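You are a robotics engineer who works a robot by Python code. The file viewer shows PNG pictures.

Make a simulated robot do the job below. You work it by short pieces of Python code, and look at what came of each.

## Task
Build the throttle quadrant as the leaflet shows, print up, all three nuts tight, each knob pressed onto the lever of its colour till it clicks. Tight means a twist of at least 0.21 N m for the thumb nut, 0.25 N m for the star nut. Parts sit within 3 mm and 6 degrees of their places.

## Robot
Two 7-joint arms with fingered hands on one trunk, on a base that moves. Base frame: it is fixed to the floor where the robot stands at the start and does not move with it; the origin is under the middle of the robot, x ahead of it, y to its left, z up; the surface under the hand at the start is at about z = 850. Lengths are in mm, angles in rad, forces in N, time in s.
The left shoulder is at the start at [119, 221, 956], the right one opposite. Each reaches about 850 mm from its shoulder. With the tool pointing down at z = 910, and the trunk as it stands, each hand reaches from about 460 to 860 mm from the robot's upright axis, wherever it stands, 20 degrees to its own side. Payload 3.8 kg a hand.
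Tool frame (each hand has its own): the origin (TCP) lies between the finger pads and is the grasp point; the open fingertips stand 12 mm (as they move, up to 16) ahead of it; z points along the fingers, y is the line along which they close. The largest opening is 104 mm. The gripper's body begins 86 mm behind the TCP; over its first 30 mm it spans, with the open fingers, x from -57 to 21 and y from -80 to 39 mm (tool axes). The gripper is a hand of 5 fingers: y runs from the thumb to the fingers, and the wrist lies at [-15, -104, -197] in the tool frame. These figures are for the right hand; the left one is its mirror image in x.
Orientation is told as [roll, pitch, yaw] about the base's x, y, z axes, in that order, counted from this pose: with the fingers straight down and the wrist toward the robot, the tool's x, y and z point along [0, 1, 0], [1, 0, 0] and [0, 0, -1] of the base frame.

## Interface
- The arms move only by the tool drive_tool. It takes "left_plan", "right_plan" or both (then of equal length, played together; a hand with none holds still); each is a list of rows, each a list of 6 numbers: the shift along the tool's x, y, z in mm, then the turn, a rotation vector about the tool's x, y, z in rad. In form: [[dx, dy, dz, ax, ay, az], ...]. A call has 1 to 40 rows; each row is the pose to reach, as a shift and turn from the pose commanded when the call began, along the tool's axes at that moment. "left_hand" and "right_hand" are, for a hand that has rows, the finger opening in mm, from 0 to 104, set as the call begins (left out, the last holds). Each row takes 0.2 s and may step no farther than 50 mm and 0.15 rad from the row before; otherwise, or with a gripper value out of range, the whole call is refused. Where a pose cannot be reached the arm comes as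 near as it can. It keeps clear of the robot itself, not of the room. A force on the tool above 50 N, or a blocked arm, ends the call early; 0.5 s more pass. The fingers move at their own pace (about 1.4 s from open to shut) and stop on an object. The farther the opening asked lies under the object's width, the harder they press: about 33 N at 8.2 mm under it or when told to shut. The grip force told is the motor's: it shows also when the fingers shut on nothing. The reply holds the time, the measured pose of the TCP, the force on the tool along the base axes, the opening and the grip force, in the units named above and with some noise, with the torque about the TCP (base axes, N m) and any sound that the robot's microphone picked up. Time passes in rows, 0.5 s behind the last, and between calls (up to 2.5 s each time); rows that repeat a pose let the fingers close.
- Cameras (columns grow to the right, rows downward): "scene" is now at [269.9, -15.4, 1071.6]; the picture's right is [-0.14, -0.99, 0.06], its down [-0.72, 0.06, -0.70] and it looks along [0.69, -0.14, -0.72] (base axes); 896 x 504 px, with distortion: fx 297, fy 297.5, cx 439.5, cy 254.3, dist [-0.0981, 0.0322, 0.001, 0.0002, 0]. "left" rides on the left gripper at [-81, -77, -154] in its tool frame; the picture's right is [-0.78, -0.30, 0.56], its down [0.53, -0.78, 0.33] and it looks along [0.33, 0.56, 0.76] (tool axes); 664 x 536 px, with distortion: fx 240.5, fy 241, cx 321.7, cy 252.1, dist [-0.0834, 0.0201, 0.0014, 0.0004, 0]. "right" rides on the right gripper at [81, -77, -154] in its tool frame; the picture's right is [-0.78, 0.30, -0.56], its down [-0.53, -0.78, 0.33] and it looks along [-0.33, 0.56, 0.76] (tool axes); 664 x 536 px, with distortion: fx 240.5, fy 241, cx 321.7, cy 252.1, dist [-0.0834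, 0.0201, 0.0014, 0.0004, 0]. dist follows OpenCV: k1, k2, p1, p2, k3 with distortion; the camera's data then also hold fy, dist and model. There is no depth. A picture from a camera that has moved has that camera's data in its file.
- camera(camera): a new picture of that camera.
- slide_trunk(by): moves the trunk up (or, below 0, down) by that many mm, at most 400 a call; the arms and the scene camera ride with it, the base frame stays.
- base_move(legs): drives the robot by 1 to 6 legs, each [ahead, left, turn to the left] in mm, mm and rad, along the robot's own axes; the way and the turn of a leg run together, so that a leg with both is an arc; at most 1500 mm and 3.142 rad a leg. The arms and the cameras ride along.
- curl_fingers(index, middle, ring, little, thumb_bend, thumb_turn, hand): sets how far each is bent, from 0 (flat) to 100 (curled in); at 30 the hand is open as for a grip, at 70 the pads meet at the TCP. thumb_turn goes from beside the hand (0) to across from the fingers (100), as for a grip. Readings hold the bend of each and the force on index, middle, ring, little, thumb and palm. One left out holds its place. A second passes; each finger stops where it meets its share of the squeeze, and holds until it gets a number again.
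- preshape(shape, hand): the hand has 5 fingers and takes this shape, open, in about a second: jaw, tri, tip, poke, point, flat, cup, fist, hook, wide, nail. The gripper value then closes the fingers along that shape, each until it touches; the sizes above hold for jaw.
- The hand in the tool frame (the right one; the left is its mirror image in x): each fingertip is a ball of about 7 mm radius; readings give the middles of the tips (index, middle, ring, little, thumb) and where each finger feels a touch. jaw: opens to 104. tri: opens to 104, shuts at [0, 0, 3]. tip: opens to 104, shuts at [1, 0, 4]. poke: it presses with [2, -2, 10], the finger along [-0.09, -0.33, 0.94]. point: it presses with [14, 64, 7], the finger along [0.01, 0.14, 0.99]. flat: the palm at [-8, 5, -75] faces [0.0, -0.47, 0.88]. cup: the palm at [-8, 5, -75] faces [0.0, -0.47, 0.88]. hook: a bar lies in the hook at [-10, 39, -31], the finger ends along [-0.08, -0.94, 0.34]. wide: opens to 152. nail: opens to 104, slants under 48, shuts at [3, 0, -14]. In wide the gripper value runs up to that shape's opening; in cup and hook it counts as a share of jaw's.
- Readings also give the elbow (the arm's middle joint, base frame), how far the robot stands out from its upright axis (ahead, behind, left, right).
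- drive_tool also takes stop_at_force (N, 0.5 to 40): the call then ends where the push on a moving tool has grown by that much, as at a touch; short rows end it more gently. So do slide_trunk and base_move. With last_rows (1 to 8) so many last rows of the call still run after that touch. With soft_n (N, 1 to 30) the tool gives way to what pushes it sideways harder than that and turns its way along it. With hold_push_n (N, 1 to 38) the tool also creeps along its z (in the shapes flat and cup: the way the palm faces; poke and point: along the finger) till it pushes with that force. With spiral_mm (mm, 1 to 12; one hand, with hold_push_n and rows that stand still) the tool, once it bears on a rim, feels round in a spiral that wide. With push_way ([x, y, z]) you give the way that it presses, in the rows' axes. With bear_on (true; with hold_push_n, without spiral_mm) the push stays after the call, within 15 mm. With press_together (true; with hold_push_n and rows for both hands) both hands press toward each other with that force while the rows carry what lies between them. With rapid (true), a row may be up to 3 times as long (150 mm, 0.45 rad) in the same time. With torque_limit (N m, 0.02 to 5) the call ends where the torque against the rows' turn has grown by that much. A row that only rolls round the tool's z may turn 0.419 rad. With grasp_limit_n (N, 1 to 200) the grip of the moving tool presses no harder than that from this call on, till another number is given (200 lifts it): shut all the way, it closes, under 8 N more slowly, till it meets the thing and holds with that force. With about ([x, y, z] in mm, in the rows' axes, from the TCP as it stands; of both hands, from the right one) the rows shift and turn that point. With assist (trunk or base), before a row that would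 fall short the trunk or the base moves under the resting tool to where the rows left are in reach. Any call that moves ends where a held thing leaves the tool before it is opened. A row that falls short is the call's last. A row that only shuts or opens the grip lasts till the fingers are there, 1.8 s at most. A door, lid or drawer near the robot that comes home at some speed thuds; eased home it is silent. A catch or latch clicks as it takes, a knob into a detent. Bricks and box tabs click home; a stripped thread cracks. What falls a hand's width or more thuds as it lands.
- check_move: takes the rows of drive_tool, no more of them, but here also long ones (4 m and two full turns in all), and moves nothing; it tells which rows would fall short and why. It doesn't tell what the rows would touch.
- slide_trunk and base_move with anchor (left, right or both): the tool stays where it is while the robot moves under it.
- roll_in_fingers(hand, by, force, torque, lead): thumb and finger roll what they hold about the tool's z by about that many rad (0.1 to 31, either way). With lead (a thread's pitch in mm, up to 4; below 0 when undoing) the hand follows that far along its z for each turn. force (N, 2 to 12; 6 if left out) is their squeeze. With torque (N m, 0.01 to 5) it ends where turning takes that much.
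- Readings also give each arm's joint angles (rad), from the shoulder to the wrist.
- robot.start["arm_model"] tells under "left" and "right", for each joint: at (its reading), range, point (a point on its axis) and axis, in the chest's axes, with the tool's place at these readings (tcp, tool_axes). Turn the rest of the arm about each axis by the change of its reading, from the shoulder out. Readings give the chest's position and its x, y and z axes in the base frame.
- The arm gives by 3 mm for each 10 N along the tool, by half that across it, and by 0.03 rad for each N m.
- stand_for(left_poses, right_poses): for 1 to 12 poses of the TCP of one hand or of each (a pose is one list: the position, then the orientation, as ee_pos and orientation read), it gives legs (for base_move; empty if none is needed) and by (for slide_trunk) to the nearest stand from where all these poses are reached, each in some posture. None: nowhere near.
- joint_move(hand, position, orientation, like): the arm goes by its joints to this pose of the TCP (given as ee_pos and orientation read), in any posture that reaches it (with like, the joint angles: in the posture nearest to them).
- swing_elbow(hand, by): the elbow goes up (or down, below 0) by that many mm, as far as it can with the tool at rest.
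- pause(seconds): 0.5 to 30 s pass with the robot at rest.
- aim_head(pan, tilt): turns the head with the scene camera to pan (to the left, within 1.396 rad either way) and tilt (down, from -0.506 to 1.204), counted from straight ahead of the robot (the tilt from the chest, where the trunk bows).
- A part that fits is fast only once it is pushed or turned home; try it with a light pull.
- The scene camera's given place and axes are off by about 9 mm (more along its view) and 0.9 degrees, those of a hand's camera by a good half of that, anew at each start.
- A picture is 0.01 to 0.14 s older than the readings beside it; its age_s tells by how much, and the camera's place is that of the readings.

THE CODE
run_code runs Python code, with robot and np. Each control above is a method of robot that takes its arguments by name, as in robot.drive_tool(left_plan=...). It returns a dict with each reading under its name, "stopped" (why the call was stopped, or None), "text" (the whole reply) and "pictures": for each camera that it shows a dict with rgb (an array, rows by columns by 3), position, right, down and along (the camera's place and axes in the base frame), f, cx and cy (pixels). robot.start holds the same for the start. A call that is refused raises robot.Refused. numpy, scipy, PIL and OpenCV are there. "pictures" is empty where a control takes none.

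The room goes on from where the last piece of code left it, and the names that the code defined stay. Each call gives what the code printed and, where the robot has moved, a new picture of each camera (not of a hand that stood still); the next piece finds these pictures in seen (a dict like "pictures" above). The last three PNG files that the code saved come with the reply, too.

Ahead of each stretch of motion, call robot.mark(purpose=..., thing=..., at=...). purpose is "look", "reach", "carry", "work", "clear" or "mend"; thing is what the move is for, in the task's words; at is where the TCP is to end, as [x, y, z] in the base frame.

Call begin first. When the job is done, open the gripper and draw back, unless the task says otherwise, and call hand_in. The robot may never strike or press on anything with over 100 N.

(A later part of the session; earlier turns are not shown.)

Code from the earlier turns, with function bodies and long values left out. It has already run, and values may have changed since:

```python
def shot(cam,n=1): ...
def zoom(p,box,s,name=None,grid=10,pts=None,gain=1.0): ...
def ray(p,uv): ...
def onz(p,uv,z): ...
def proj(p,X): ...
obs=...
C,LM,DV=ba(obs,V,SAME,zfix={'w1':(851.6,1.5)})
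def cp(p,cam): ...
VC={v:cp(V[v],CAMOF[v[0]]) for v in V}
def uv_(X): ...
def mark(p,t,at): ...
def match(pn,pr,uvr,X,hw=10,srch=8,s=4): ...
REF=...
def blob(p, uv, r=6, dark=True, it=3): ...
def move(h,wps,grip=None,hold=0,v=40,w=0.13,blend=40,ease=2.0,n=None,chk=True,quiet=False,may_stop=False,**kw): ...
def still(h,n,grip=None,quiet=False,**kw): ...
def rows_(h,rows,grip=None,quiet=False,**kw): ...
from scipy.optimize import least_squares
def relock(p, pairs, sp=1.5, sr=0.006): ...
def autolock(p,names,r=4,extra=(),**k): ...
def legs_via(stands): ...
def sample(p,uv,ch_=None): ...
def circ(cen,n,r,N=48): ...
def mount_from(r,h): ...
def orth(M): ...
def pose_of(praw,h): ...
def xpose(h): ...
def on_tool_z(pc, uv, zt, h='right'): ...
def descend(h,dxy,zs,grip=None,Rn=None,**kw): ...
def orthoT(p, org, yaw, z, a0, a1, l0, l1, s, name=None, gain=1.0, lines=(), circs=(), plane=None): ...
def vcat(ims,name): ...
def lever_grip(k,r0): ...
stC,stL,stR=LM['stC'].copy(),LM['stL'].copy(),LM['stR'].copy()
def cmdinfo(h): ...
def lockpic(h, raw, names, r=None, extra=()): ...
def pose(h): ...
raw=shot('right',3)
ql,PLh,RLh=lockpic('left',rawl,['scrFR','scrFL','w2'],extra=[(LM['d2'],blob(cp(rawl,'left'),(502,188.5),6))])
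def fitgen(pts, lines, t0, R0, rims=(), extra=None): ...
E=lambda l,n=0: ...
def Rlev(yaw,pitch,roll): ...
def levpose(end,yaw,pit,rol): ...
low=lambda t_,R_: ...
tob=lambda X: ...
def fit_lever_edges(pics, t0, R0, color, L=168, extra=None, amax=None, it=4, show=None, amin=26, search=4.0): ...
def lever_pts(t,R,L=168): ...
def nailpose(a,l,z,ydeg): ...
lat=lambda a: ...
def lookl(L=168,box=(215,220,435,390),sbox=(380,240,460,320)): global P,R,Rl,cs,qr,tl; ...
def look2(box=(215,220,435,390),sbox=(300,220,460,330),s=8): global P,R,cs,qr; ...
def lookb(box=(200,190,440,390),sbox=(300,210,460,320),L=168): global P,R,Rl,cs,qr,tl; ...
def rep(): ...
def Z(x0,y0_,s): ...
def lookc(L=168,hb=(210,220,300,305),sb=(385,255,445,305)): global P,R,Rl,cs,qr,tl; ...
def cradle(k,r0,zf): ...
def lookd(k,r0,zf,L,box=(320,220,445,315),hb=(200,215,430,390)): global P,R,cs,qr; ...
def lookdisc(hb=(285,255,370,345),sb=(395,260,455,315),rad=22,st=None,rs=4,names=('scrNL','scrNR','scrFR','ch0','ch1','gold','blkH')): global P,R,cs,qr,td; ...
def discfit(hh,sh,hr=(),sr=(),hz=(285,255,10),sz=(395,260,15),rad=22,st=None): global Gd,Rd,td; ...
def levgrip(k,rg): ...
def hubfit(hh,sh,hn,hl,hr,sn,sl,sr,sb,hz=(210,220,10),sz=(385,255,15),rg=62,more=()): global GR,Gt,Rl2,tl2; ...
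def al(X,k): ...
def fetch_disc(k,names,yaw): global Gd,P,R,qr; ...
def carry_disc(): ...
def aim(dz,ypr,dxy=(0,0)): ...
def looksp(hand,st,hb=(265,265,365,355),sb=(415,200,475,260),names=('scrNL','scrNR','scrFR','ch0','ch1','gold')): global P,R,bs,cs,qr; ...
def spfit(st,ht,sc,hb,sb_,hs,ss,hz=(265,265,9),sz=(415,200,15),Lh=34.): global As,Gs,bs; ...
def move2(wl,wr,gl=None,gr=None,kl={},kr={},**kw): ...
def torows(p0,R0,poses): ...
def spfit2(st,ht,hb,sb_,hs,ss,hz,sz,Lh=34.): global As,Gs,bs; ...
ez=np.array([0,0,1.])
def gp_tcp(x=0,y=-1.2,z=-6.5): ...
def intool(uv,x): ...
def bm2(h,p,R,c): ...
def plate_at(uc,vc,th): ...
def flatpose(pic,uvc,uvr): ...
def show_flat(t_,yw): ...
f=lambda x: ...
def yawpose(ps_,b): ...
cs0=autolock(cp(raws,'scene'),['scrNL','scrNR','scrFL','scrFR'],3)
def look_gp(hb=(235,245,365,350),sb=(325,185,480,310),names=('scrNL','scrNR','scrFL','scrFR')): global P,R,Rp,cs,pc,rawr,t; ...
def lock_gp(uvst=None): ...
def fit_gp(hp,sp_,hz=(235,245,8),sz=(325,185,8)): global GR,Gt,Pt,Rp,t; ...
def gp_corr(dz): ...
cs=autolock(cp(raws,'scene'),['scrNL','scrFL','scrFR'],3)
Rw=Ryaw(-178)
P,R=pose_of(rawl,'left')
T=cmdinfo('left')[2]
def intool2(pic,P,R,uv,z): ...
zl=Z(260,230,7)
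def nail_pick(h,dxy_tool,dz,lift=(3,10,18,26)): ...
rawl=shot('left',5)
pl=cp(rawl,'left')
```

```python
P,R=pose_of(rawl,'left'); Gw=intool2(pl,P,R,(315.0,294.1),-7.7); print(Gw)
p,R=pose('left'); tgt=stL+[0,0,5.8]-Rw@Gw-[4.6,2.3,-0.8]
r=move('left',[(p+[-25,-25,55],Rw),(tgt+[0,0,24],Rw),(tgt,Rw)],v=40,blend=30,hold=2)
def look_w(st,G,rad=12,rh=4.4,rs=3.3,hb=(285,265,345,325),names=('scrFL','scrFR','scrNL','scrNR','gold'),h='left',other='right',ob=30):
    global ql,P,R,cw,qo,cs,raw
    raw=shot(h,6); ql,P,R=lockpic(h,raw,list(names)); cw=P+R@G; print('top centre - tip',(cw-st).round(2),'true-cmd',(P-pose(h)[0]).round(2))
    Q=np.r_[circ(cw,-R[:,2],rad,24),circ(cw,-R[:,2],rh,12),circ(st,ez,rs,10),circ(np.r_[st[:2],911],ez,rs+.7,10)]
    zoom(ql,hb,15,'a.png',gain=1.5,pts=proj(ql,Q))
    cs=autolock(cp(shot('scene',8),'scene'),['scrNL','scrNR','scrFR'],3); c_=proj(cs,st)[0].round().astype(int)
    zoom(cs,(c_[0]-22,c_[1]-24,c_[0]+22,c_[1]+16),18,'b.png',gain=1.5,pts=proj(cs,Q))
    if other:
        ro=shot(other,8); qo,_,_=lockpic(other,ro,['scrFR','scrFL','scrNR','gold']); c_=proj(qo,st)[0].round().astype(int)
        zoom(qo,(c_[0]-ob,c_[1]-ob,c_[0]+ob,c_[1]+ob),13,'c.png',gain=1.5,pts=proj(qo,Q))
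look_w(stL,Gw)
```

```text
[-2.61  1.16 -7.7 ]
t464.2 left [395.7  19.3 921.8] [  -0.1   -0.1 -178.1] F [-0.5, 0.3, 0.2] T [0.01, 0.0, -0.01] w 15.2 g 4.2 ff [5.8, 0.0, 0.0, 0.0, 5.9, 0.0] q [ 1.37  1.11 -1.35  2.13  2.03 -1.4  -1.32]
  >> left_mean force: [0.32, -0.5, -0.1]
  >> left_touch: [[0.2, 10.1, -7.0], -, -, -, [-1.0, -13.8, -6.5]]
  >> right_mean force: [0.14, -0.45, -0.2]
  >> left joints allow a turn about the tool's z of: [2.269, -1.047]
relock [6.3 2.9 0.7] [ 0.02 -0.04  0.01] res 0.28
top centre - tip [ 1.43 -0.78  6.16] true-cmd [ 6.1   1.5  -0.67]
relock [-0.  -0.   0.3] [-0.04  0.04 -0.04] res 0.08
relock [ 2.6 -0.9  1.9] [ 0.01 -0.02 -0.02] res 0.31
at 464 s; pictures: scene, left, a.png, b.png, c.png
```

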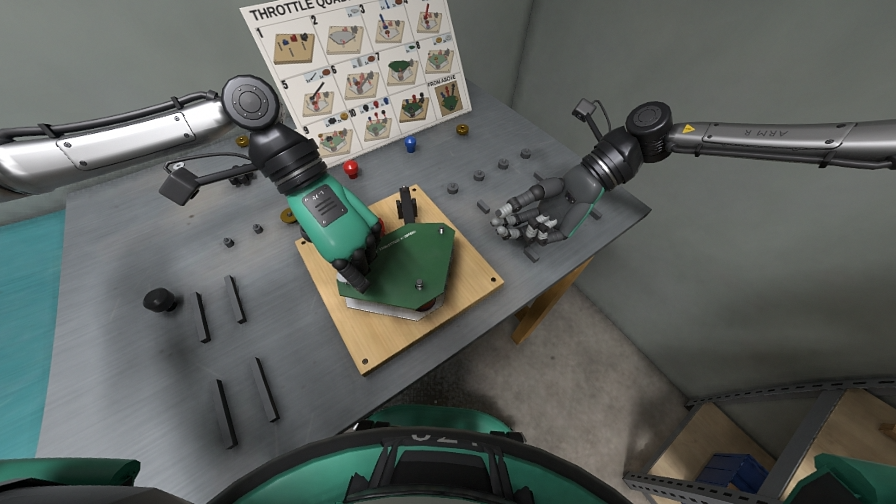

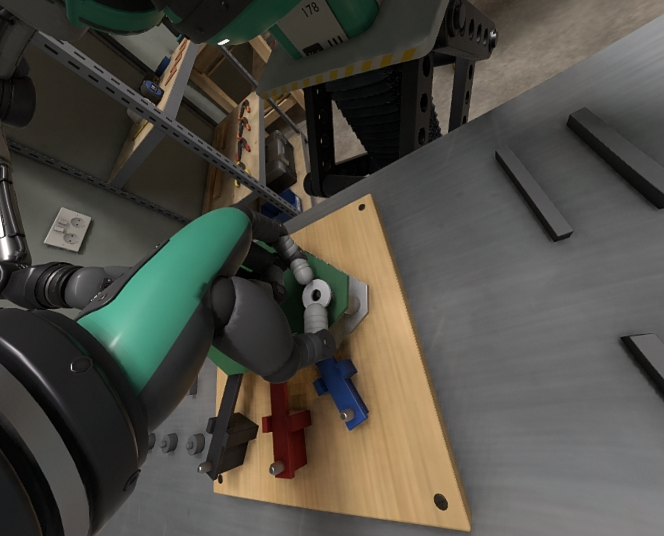

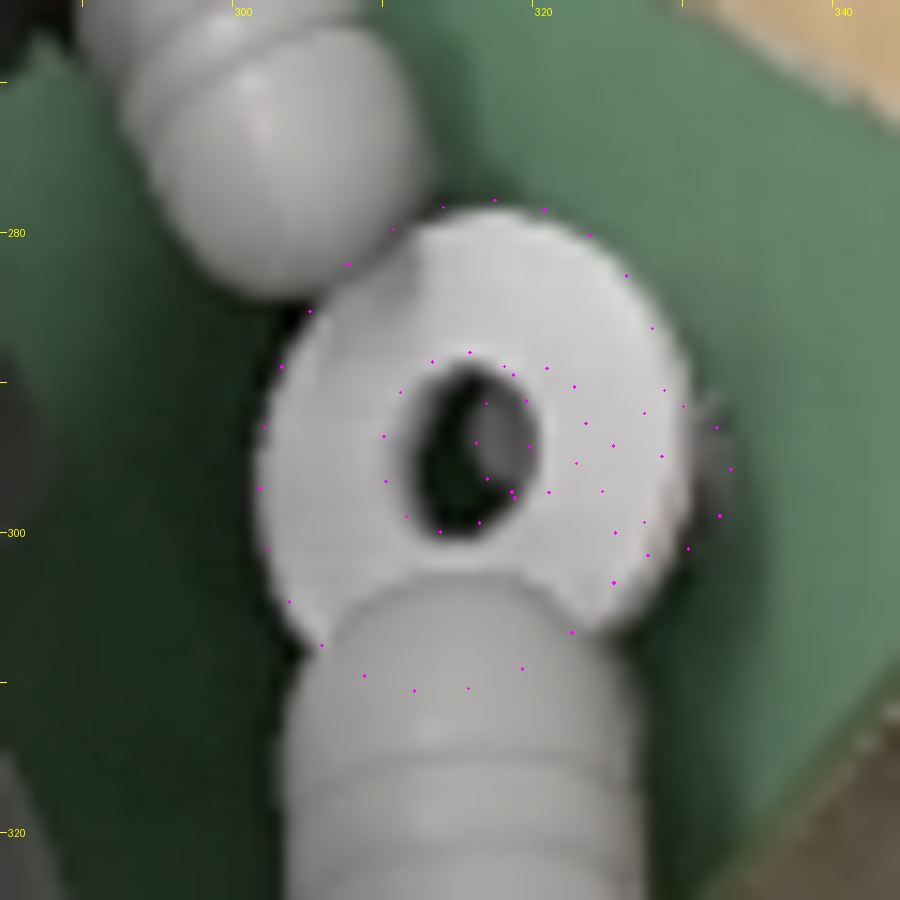

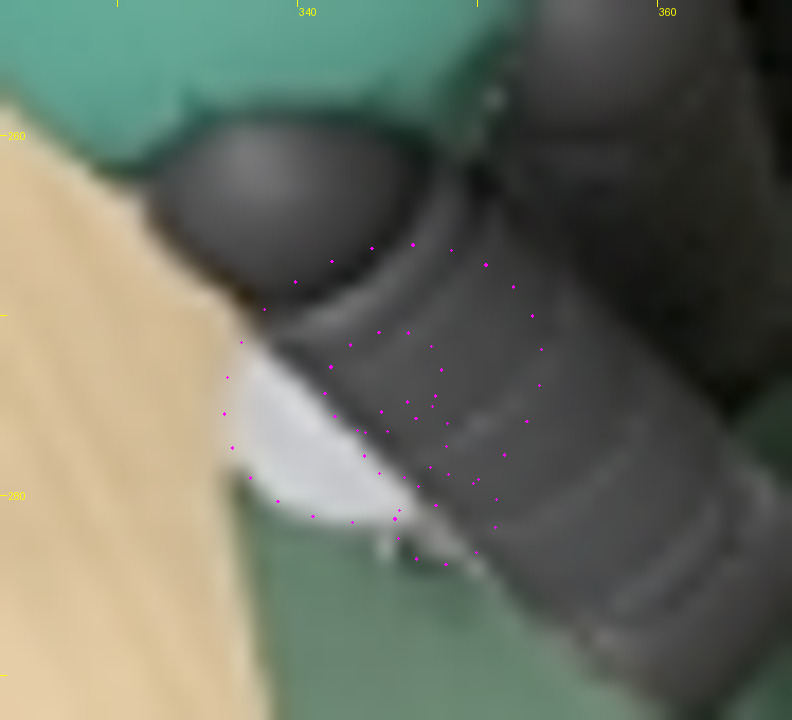

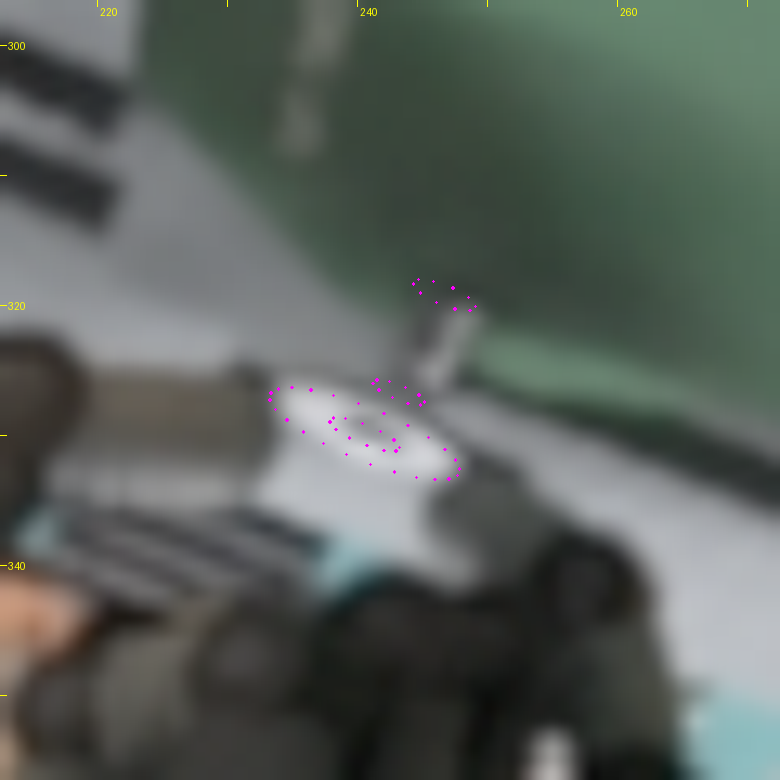

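```python
r=descend('left',(-1.4,0.9),[0.5,1.5,3,4.5,6,8,11,14,16],stop_at_force=1.8)
look_w(stL,Gw)
```

```text
t466.2 left [394.7  20.8 906.9] [   0.    -0.1 -178.1] F [-0.1, -1.1, 1.2] T [0.02, 0.0, -0.04] w 15.2 g 5.1 ff [6.9, 0.0, 0.1, 0.1, 6.3, 0.0] q [ 1.34  1.11 -1.37  2.13  2.   -1.37 -1.33]
  >> left_touch: [[-0.5, 10.4, -7.1], -, -, -, [-2.7, -12.5, -6.5]]
  >> left joints allow a turn about the tool's z of: [2.443, -1.047]
relock [ 2.9  0.8 -2.7] [ 0.01 -0.03 -0.  ] res 0.38
top centre - tip [ -3.63  -0.83 -11.04] true-cmd [ 2.52  0.64 -1.87]
relock [-0.  -0.1  0.3] [-0.04  0.04 -0.05] res 0.07
relock [ 2.6 -1.   1.8] [ 0.01 -0.02 -0.02] res 0.28
at 466 s; pictures: scene, left, a.png, b.png, c.png
```

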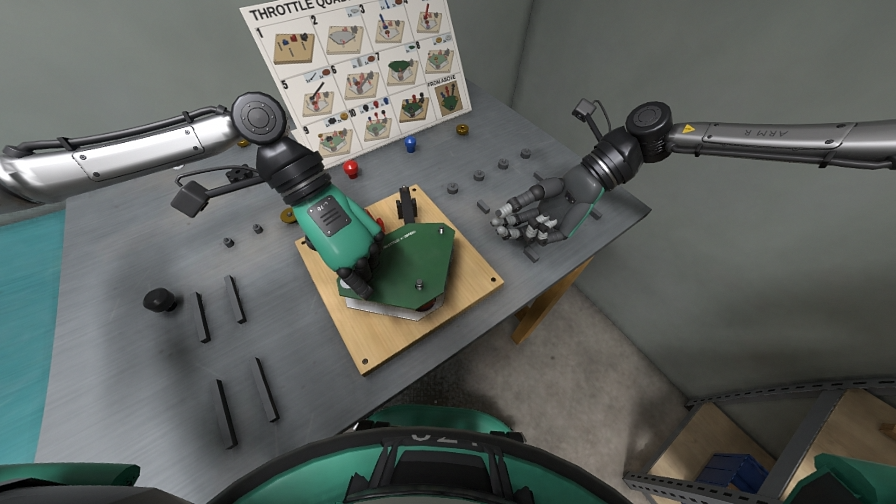

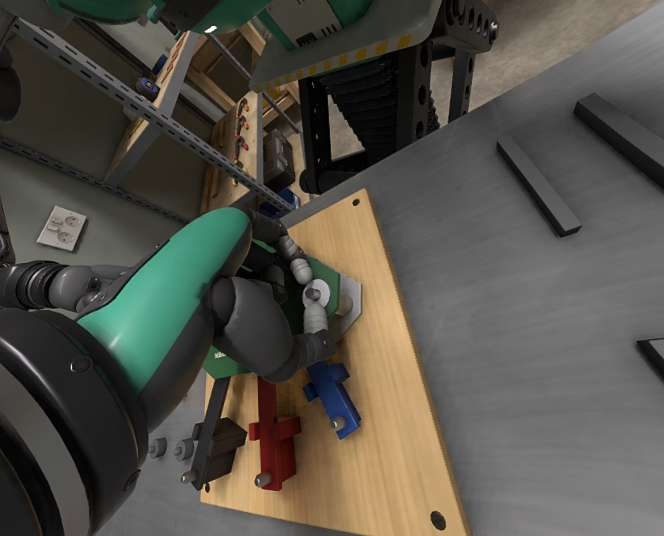

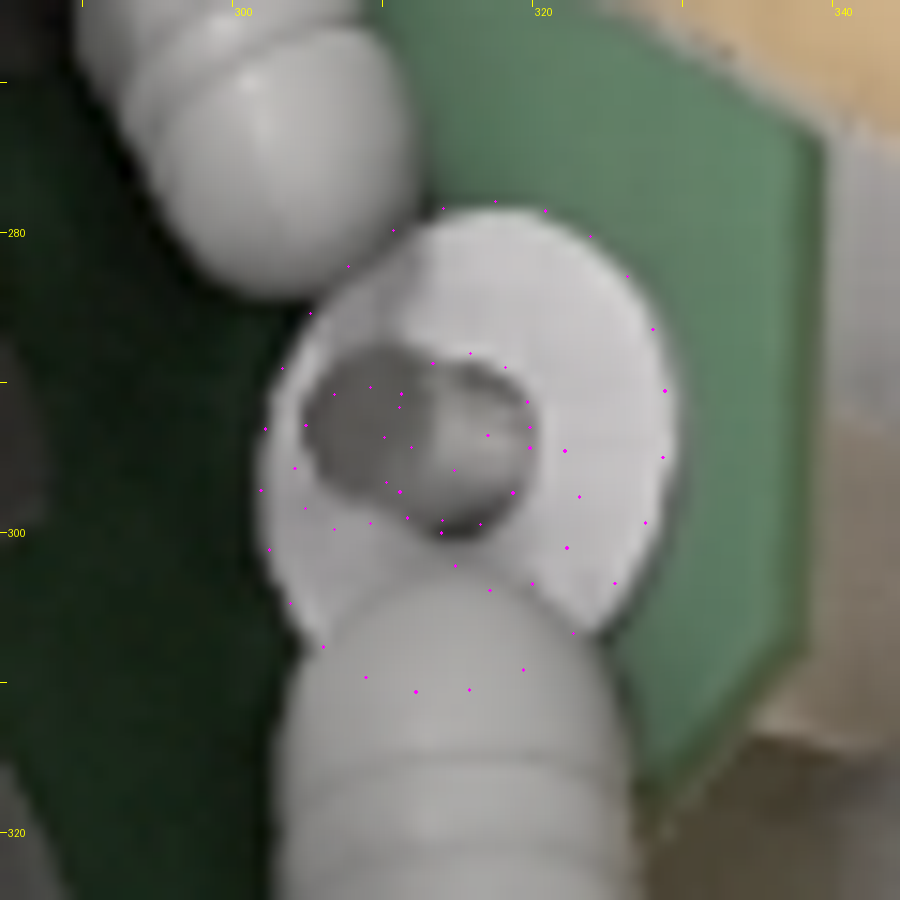

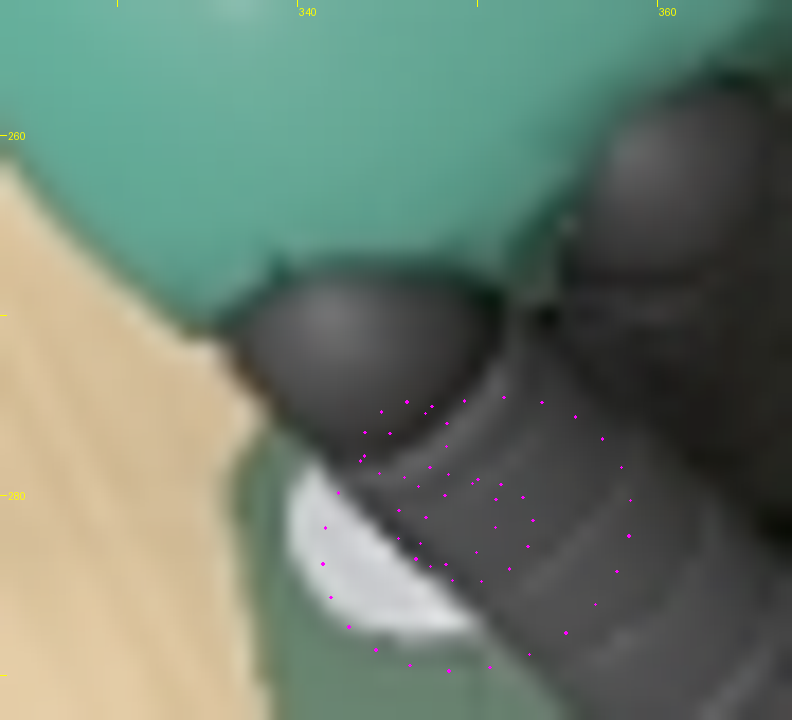

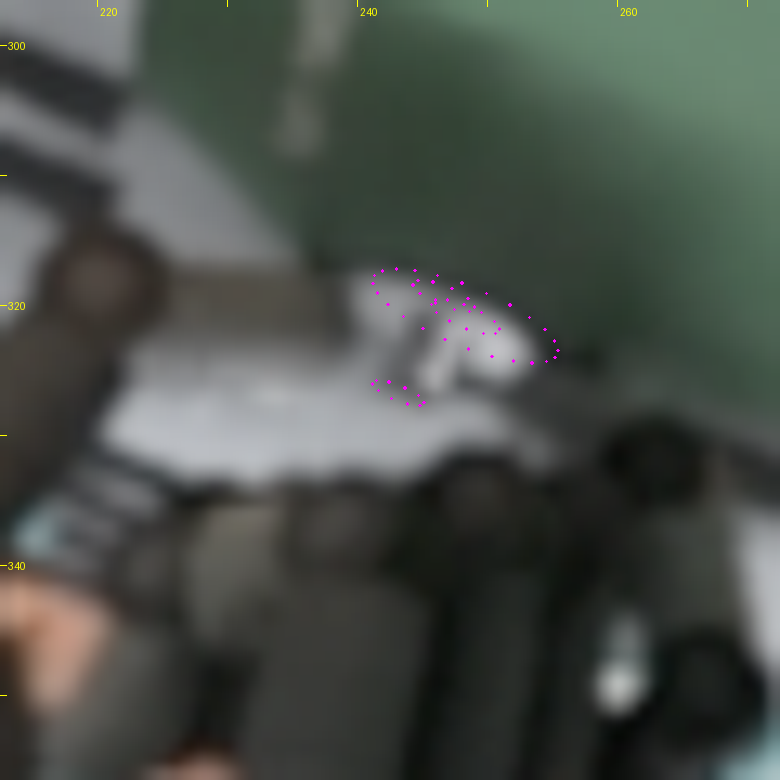

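```python
p,R=pose('left')
mark('clear','white washer',p+[0,0,30])
r=still('left',2,grip=30,quiet=True)
g=LM['gold']; mark('reach','gold washer',[g[0],g[1],853.7])
r=move('left',[(p+[0,0,32],R),(np.r_[g[:2]-[3,1],935],Rw),(np.r_[g[:2]-[3,1],872],Rw)],grip=47,v=35,blend=25,hold=2)
print(cmdinfo('left')[2][[0,4]].round(1))
rawl=shot('left',6); pl=cp(rawl,'left'); P,R=pose_of(rawl,'left')
zoom(pl,(270,235,380,355),8,'a.png',gain=1.4,pts=proj(pl,circ(g,ez,20,24)))
cs=autolock(cp(shot('scene',8),'scene'),['scrNL','scrNR','scrFR'],3); zoom(cs,(260,170,380,310),7,'b.png',gain=1.3,pts=proj(cs,np.r_[circ(g,ez,20,24),circ(np.r_[stL[:2],912.6],ez,12,20)]))
```

```text
>> left_mean force: [0.0, -0.1, 0.62]
  >> right_mean force: [0.06, -0.02, 0.19]
t470.9 left [621.9  18.7 870.3] [   0.    -0.1 -178.1] F [-0.2, -0.2, -0.3] T [0.0, -0.03, -0.04] w 45.2 g 0.1 ff [0.0, 0.0, 0.1, 0.0, 0.0, 0.1] q [ 1.38  0.97 -1.37  1.29  2.01 -1.71 -1.96]
  >> left_mean force: [-0.02, 0.12, -0.36]
  >> right_mean force: [0.28, 0.16, -0.18]
  >> left joints allow a turn about the tool's z of: [1.222, -4.538]
[[ -1.2  30.8 -13.8]
 [  0.1 -31.2 -13.8]]
relock [-0.1 -0.1  0.2] [-0.05  0.02 -0.03] res 0.13
at 471 s; pictures: scene, left, a.png, b.png
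```

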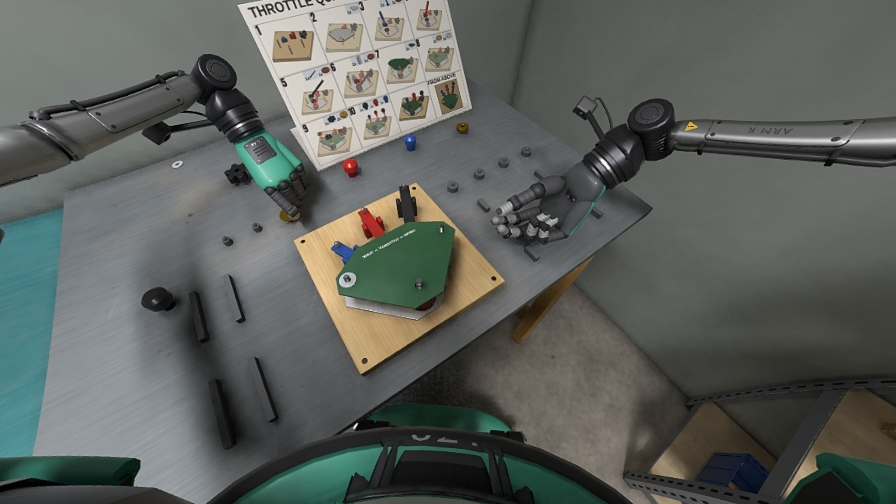

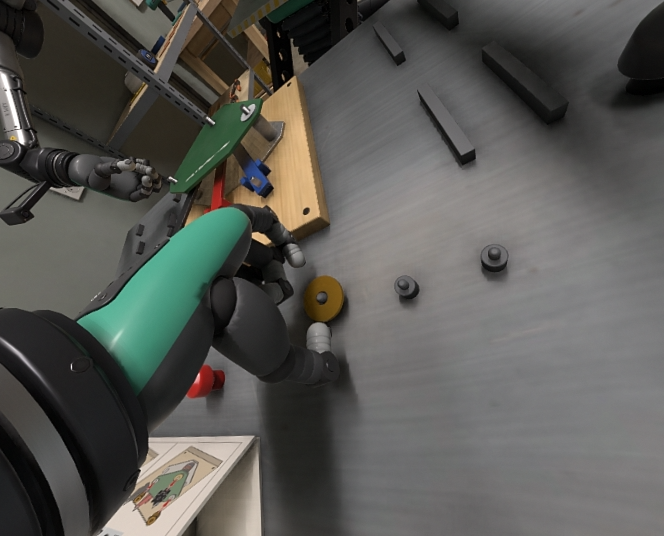

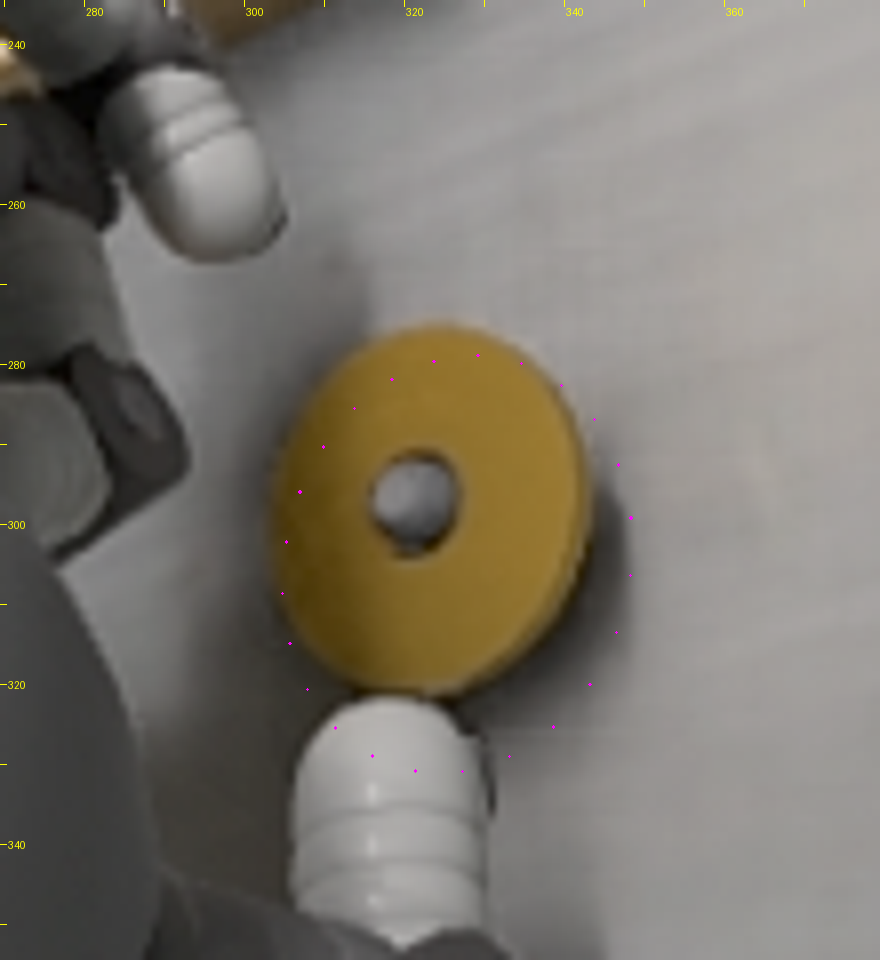

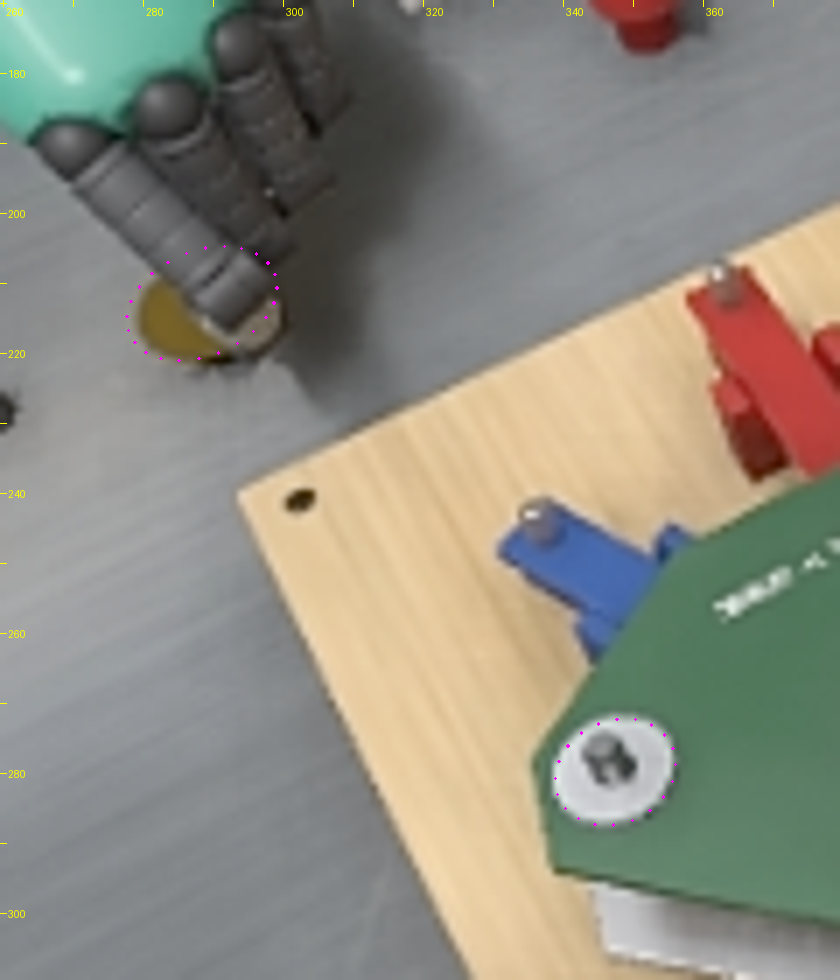

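```python
pairs=[(LM['scrFL'],blob(pl,proj(pl,LM['scrFL'])[0],9)),(LM['scrNL'],blob(pl,proj(pl,LM['scrNL'])[0]+[0,-1],4))]; print([(proj(pl,a)[0].round(1),np.round(b,1)) for a,b in pairs])
ql=relock(pl,pairs,sp=2.5,sr=0.001); Pt=P+np.array(ql['position'])-pl['position']; print('true-cmd',Pt-pose('left')[0])
zoom(cs0,(272,200,308,230),25,'b.png',gain=1.3)
zl=Z(270,235,8)
rim=[(440,325),(345,360),(283,450),(268,540),(285,625),(345,680),(500,652),(560,570),(582,480),(555,385),(500,338)]
def fitc(OBS,x0):
    def f(x):
        r=[]
        for p_,uvs in OBS:
            for uv in uvs: r.append(np.linalg.norm(onz(p_,uv,x[2])[:2]-x[:2])-x[3])
        return r
    s=least_squares(f,x0); return s.x,np.round(s.fun,1)
for z in (863,864,865):
    X_=np.array([onz(ql,zl(*u),z) for u in rim]); c_=least_squares(lambda x:np.linalg.norm(X_[:,:2]-x[:2],axis=1)-x[2],[625,21,18]).x; print(z,c_.round(2),proj(cs0,np.r_[c_[:2],z])[0].round(2),(np.r_[c_[:2],z]-Pt)@R)
```

```text
[(array([309. , 215.2]), array([305.8, 210.7])), (array([290.5,  85.6]), array([288.5,  84.4]))]
relock [ 5.8  1.1 -1. ] [ 0.   -0.   -0.02] res 0.29
true-cmd [ 5.71  2.14 -1.34]
863 [624.08  20.47  18.37] [289.04 213.6 ] [1.3  3.68 7.58]
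864 [624.55  21.01  18.25] [288.45 213.26] [0.77 3.2  6.58]
865 [625.02  21.55  18.14] [287.86 212.93] [0.25 2.71 5.58]
at 471 s; pictures: b.png
```

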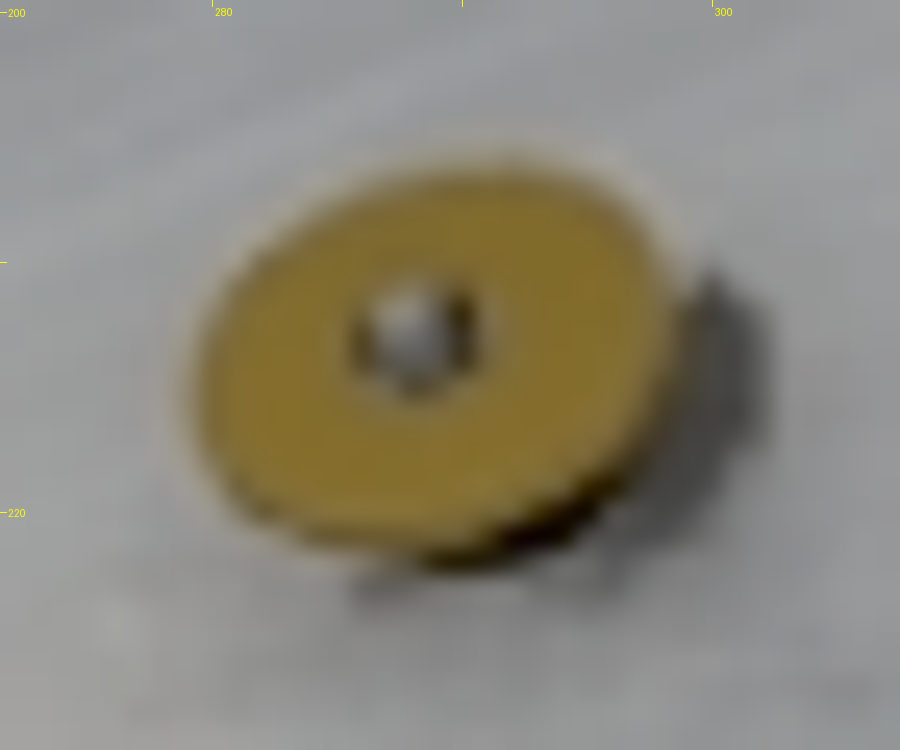

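```python
p,R=pose('left'); d=R@np.array([2.5,2.2,0])
r=rows_('left',torows(p,R,[(p+d*min(1,(i+1)/2)-[0,0,z],R) for i,z in enumerate((2,6,11,15,17))]),stop_at_force=2.5)
assert not r['stopped']
r=still('left',4,grip=0,grasp_limit_n=5); print(cmdinfo('left')[2][[0,4]].round(1))
rawl=shot('left',5); pl=cp(rawl,'left'); zoom(pl,(270,240,360,345),9,'a.png',gain=1.5)
```

```text
t472.3 left [620.5  16.6 854.4] [   0.    -0.1 -178.1] F [0.0, 1.7, 0.3] T [-0.02, -0.01, 0.03] w 45.2 g 0.0 ff [0.1, 0.0, 0.0, 0.0, 0.0, 0.0] q [ 1.35  0.96 -1.37  1.27  2.   -1.69 -1.97]
  >> left joints allow a turn about the tool's z of: [1.222, -4.538]
t474.2 left [619.8  16.4 855.7] [   0.    -0.1 -178.1] F [0.1, 0.0, 2.4] T [-0.01, 0.03, 0.02] w 27.2 g 4.5 ff [7.0, 0.0, 0.1, 0.2, 7.4, 0.0] q [ 1.35  0.96 -1.37  1.27  2.   -1.69 -1.97]
  >> left_mean force: [0.28, -0.16, 1.39]
  >> left_touch: [[-3.4, 15.5, -8.7], -, -, -, [0.4, -18.4, -8.2]]
  >> right_mean force: [0.01, 0.04, 0.08]
  >> left joints allow a turn about the tool's z of: [1.222, -4.538]
[[ -2.1  20.9 -12.9]
 [ -1.9 -23.2 -13.9]]
at 474 s; pictures: scene, left, a.png
```

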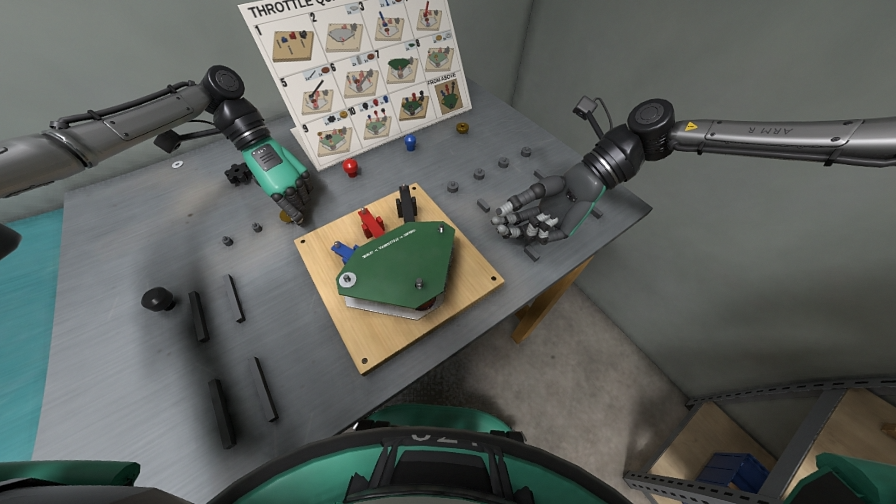

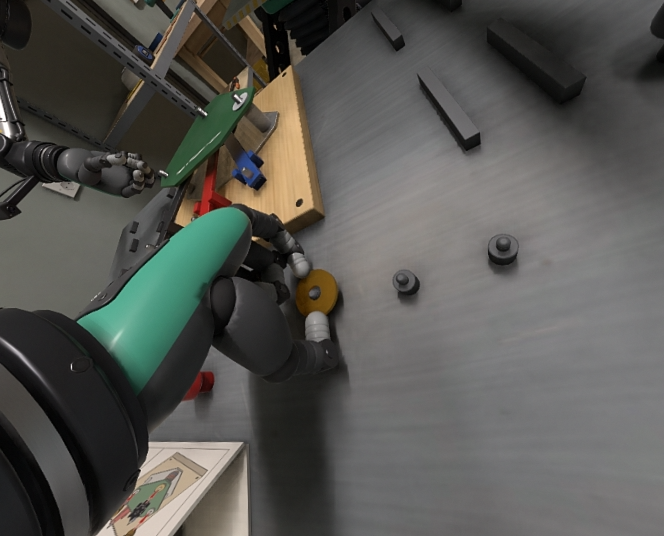

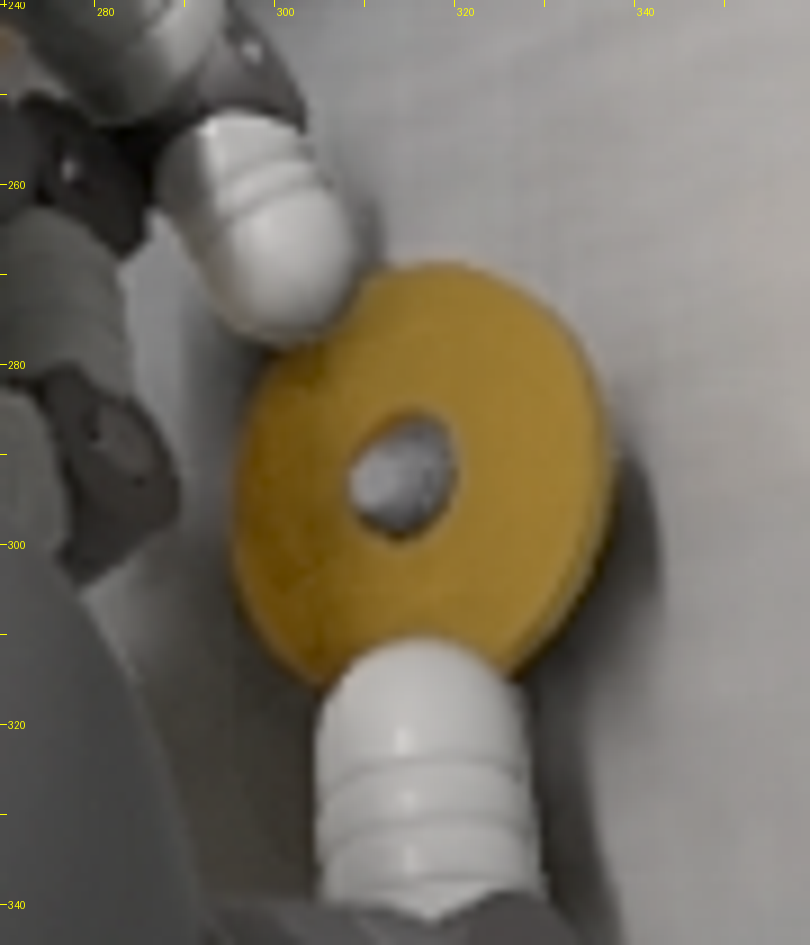

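```python
mark('carry','gold washer',stC+[0,0,-19])
r=descend('left',(0,0),[-3,-7,-13,-21,-29,-37])
rawl=shot('left',5); pl=cp(rawl,'left'); zoom(pl,(270,240,360,345),9,'a.png',gain=1.5)
```

```text
t475.8 left [619.5  17.8 890.4] [   0.    -0.1 -178.1] F [0.8, 0.4, 0.2] T [0.0, 0.0, 0.0] w 26.7 g 4.5 ff [5.9, 0.0, 0.1, 0.1, 5.6, 0.0] q [ 1.42  0.98 -1.37  1.32  2.03 -1.74 -1.92]
  >> left_touch: [[-3.7, 17.2, -5.7], -, -, -, [0.1, -16.9, -6.7]]
  >> left joints allow a turn about the tool's z of: [1.222, -4.363]
at 476 s; pictures: scene, left, a.png
```

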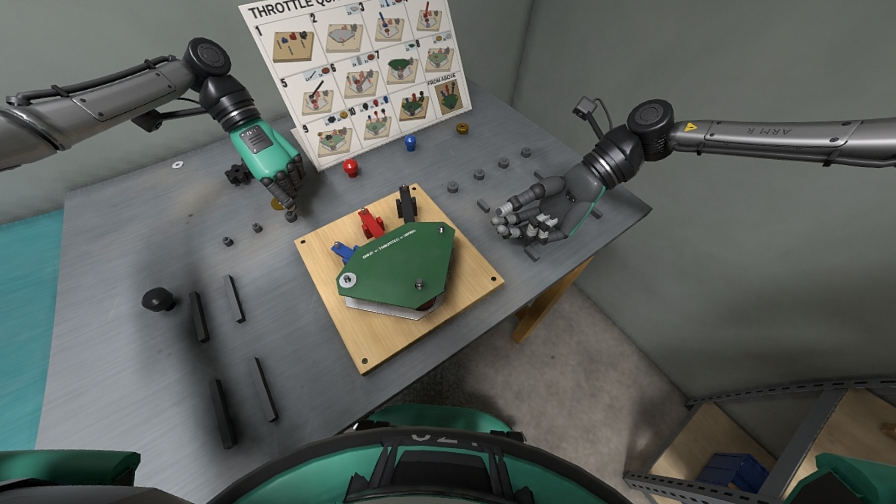

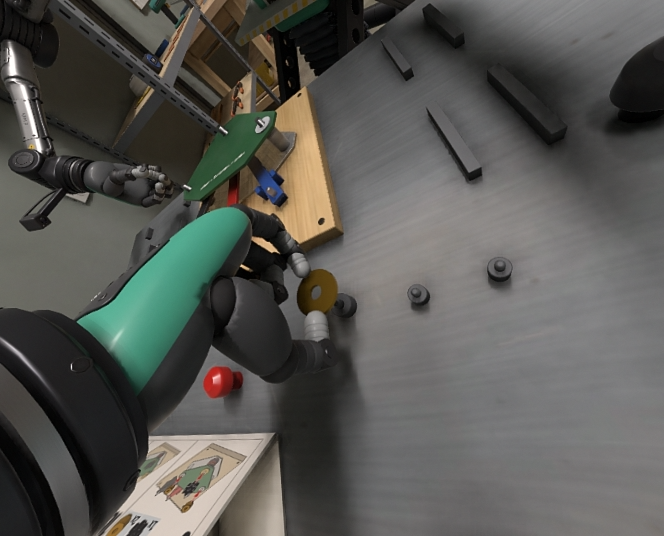

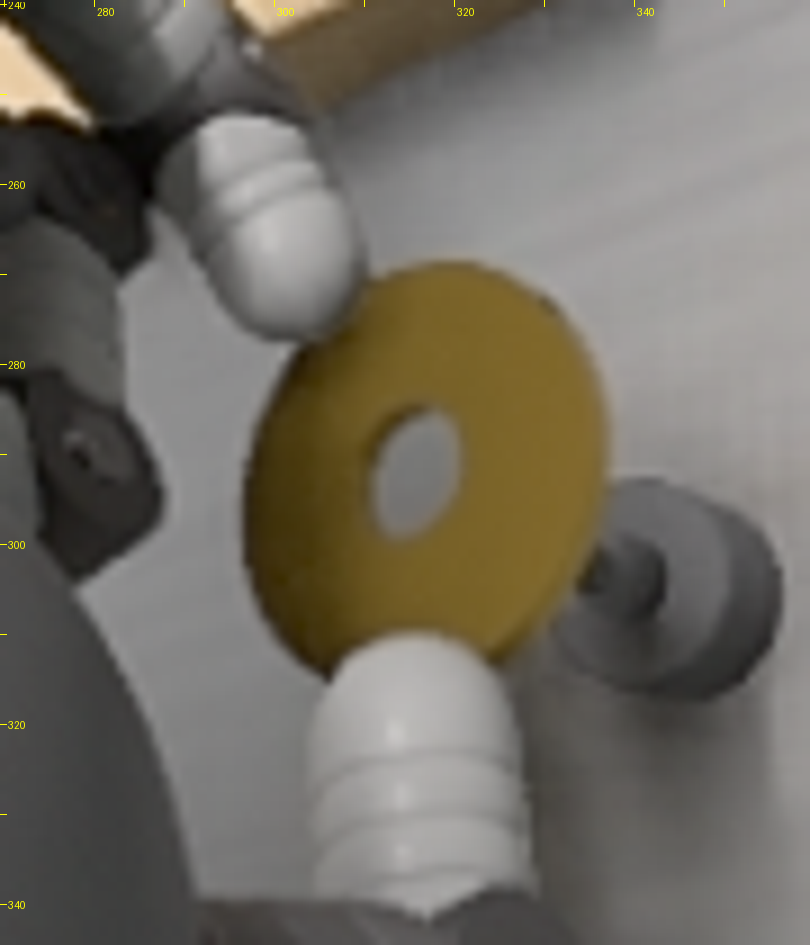

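```python
P,R=pose_of(rawl,'left'); zl=Z(270,240,9)
def fit_ring(pic,P,R,rim,rad,z0,wz=0.5,hole=None,rh=None):
    o=(np.array(pic['position'])-P)@R; D=[ray(pic,u)[0]@R for u in rim]; H=[ray(pic,u)[0]@R for u in (hole or [])]
    def f(x):
        n=np.r_[x[3:5],1.]; n/=np.linalg.norm(n); c=x[:3]; g_=lambda d:np.linalg.norm(o+d*((c-o)@n)/(d@n)-c)
        return [g_(d)-rad for d in D]+[(g_(d)-x[5])*.7 for d in H]+[(c[2]-z0)*wz,(x[5]-(rh or 5))*.05]
    s=least_squares(f,[-2,1,z0,0,0,rh or 5]); print('centre',s.x[:3].round(2),'tilt x,y',np.degrees(np.arctan(s.x[3:5])).round(1),'rh',s.x[5].round(2),'res',np.round(s.fun,2)); return s.x[:3],np.r_[s.x[3:5],1.]/np.linalg.norm(np.r_[s.x[3:5],1.])
rim=[zl(*u) for u in [(450,260),(380,278),(290,355),(255,440),(243,530),(262,615),(320,675),(510,645),(565,575),(600,480),(598,380),(560,310),(510,272)]]
hole=[zl(*u) for u in [(425,404),(380,425),(363,480),(378,528),(405,541),(448,510),(463,455),(452,418)]]
Gw,Nw=fit_ring(pl,P,R,rim,18.1,-7.8,hole=hole,rh=5.5)
```

```text
centre [-3.41  2.69 -7.59] tilt x,y [-0.4 -3. ] rh 5.39 res [-0.16 -0.08  0.33 -0.23 -0.11  0.11 -0.2  -0.08 -0.09  0.11  0.23 -0.09 -0.17  0.11  0.16 -0.24  0.03  0.27 -0.09 -0.25  0.01  0.1  -0.01]
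at 476 s; pictures: none, as the robot has not moved
```

```python
p,R=pose('left'); tgt=stC+[0,0,6.5]-Rw@Gw-[5.3,1.8,-0.8]
r=move('left',[(p+[-25,-8,50],Rw),(tgt+[0,0,22],Rw),(tgt,Rw)],v=40,blend=30,hold=2)
look_w(stC,Gw,rad=18.1,rh=5.4,rs=4.2,hb=(285,262,345,322))
print([ (n,match(cp(raw,'left'),VC[REF[n][0]],obs[n][REF[n][0]],LM[n],REF[n][1])) for n in ('scrFL','scrFR','scrNL','scrNR')])
```

```text
t478.7 left [321.9 -47.5 925.3] [   0.    -0.1 -178.1] F [-0.4, -0.2, -1.1] T [0.03, 0.02, 0.01] w 26.7 g 5.6 ff [5.9, 0.0, 0.0, 0.0, 5.8, 0.1] q [ 1.44  0.8  -1.42  2.07  1.96 -1.3  -1.09]
  >> left_mean force: [-0.11, -0.1, 0.18]
  >> left_touch: [[-4.1, 17.3, -6.6], -, -, -, [-0.1, -17.7, -6.8]]
  >> right_mean force: [-0.17, 0.12, 0.65]
  >> left joints allow a turn about the tool's z of: [2.443, -1.222]
relock [ 4.8  1.6 -1.8] [ 0.01 -0.03 -0.01] res 0.4
top centre - tip [-0.83  0.07  5.77] true-cmd [ 4.34  2.09 -1.83]
relock [ 0.4 -0.3  0.1] [-0.01  0.09 -0.08] res 0.21
relock [ 2.6 -1.1  1.8] [ 0.01 -0.02 -0.02] res 0.35
[('scrFL', (None, 0)), ('scrFR', (None, 0)), ('scrNL', (array([464.04, 224.97]), np.float32(0.9928699))), ('scrNR', (None, 0))]
at 479 s; pictures: scene, left, a.png, b.png, c.png
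```

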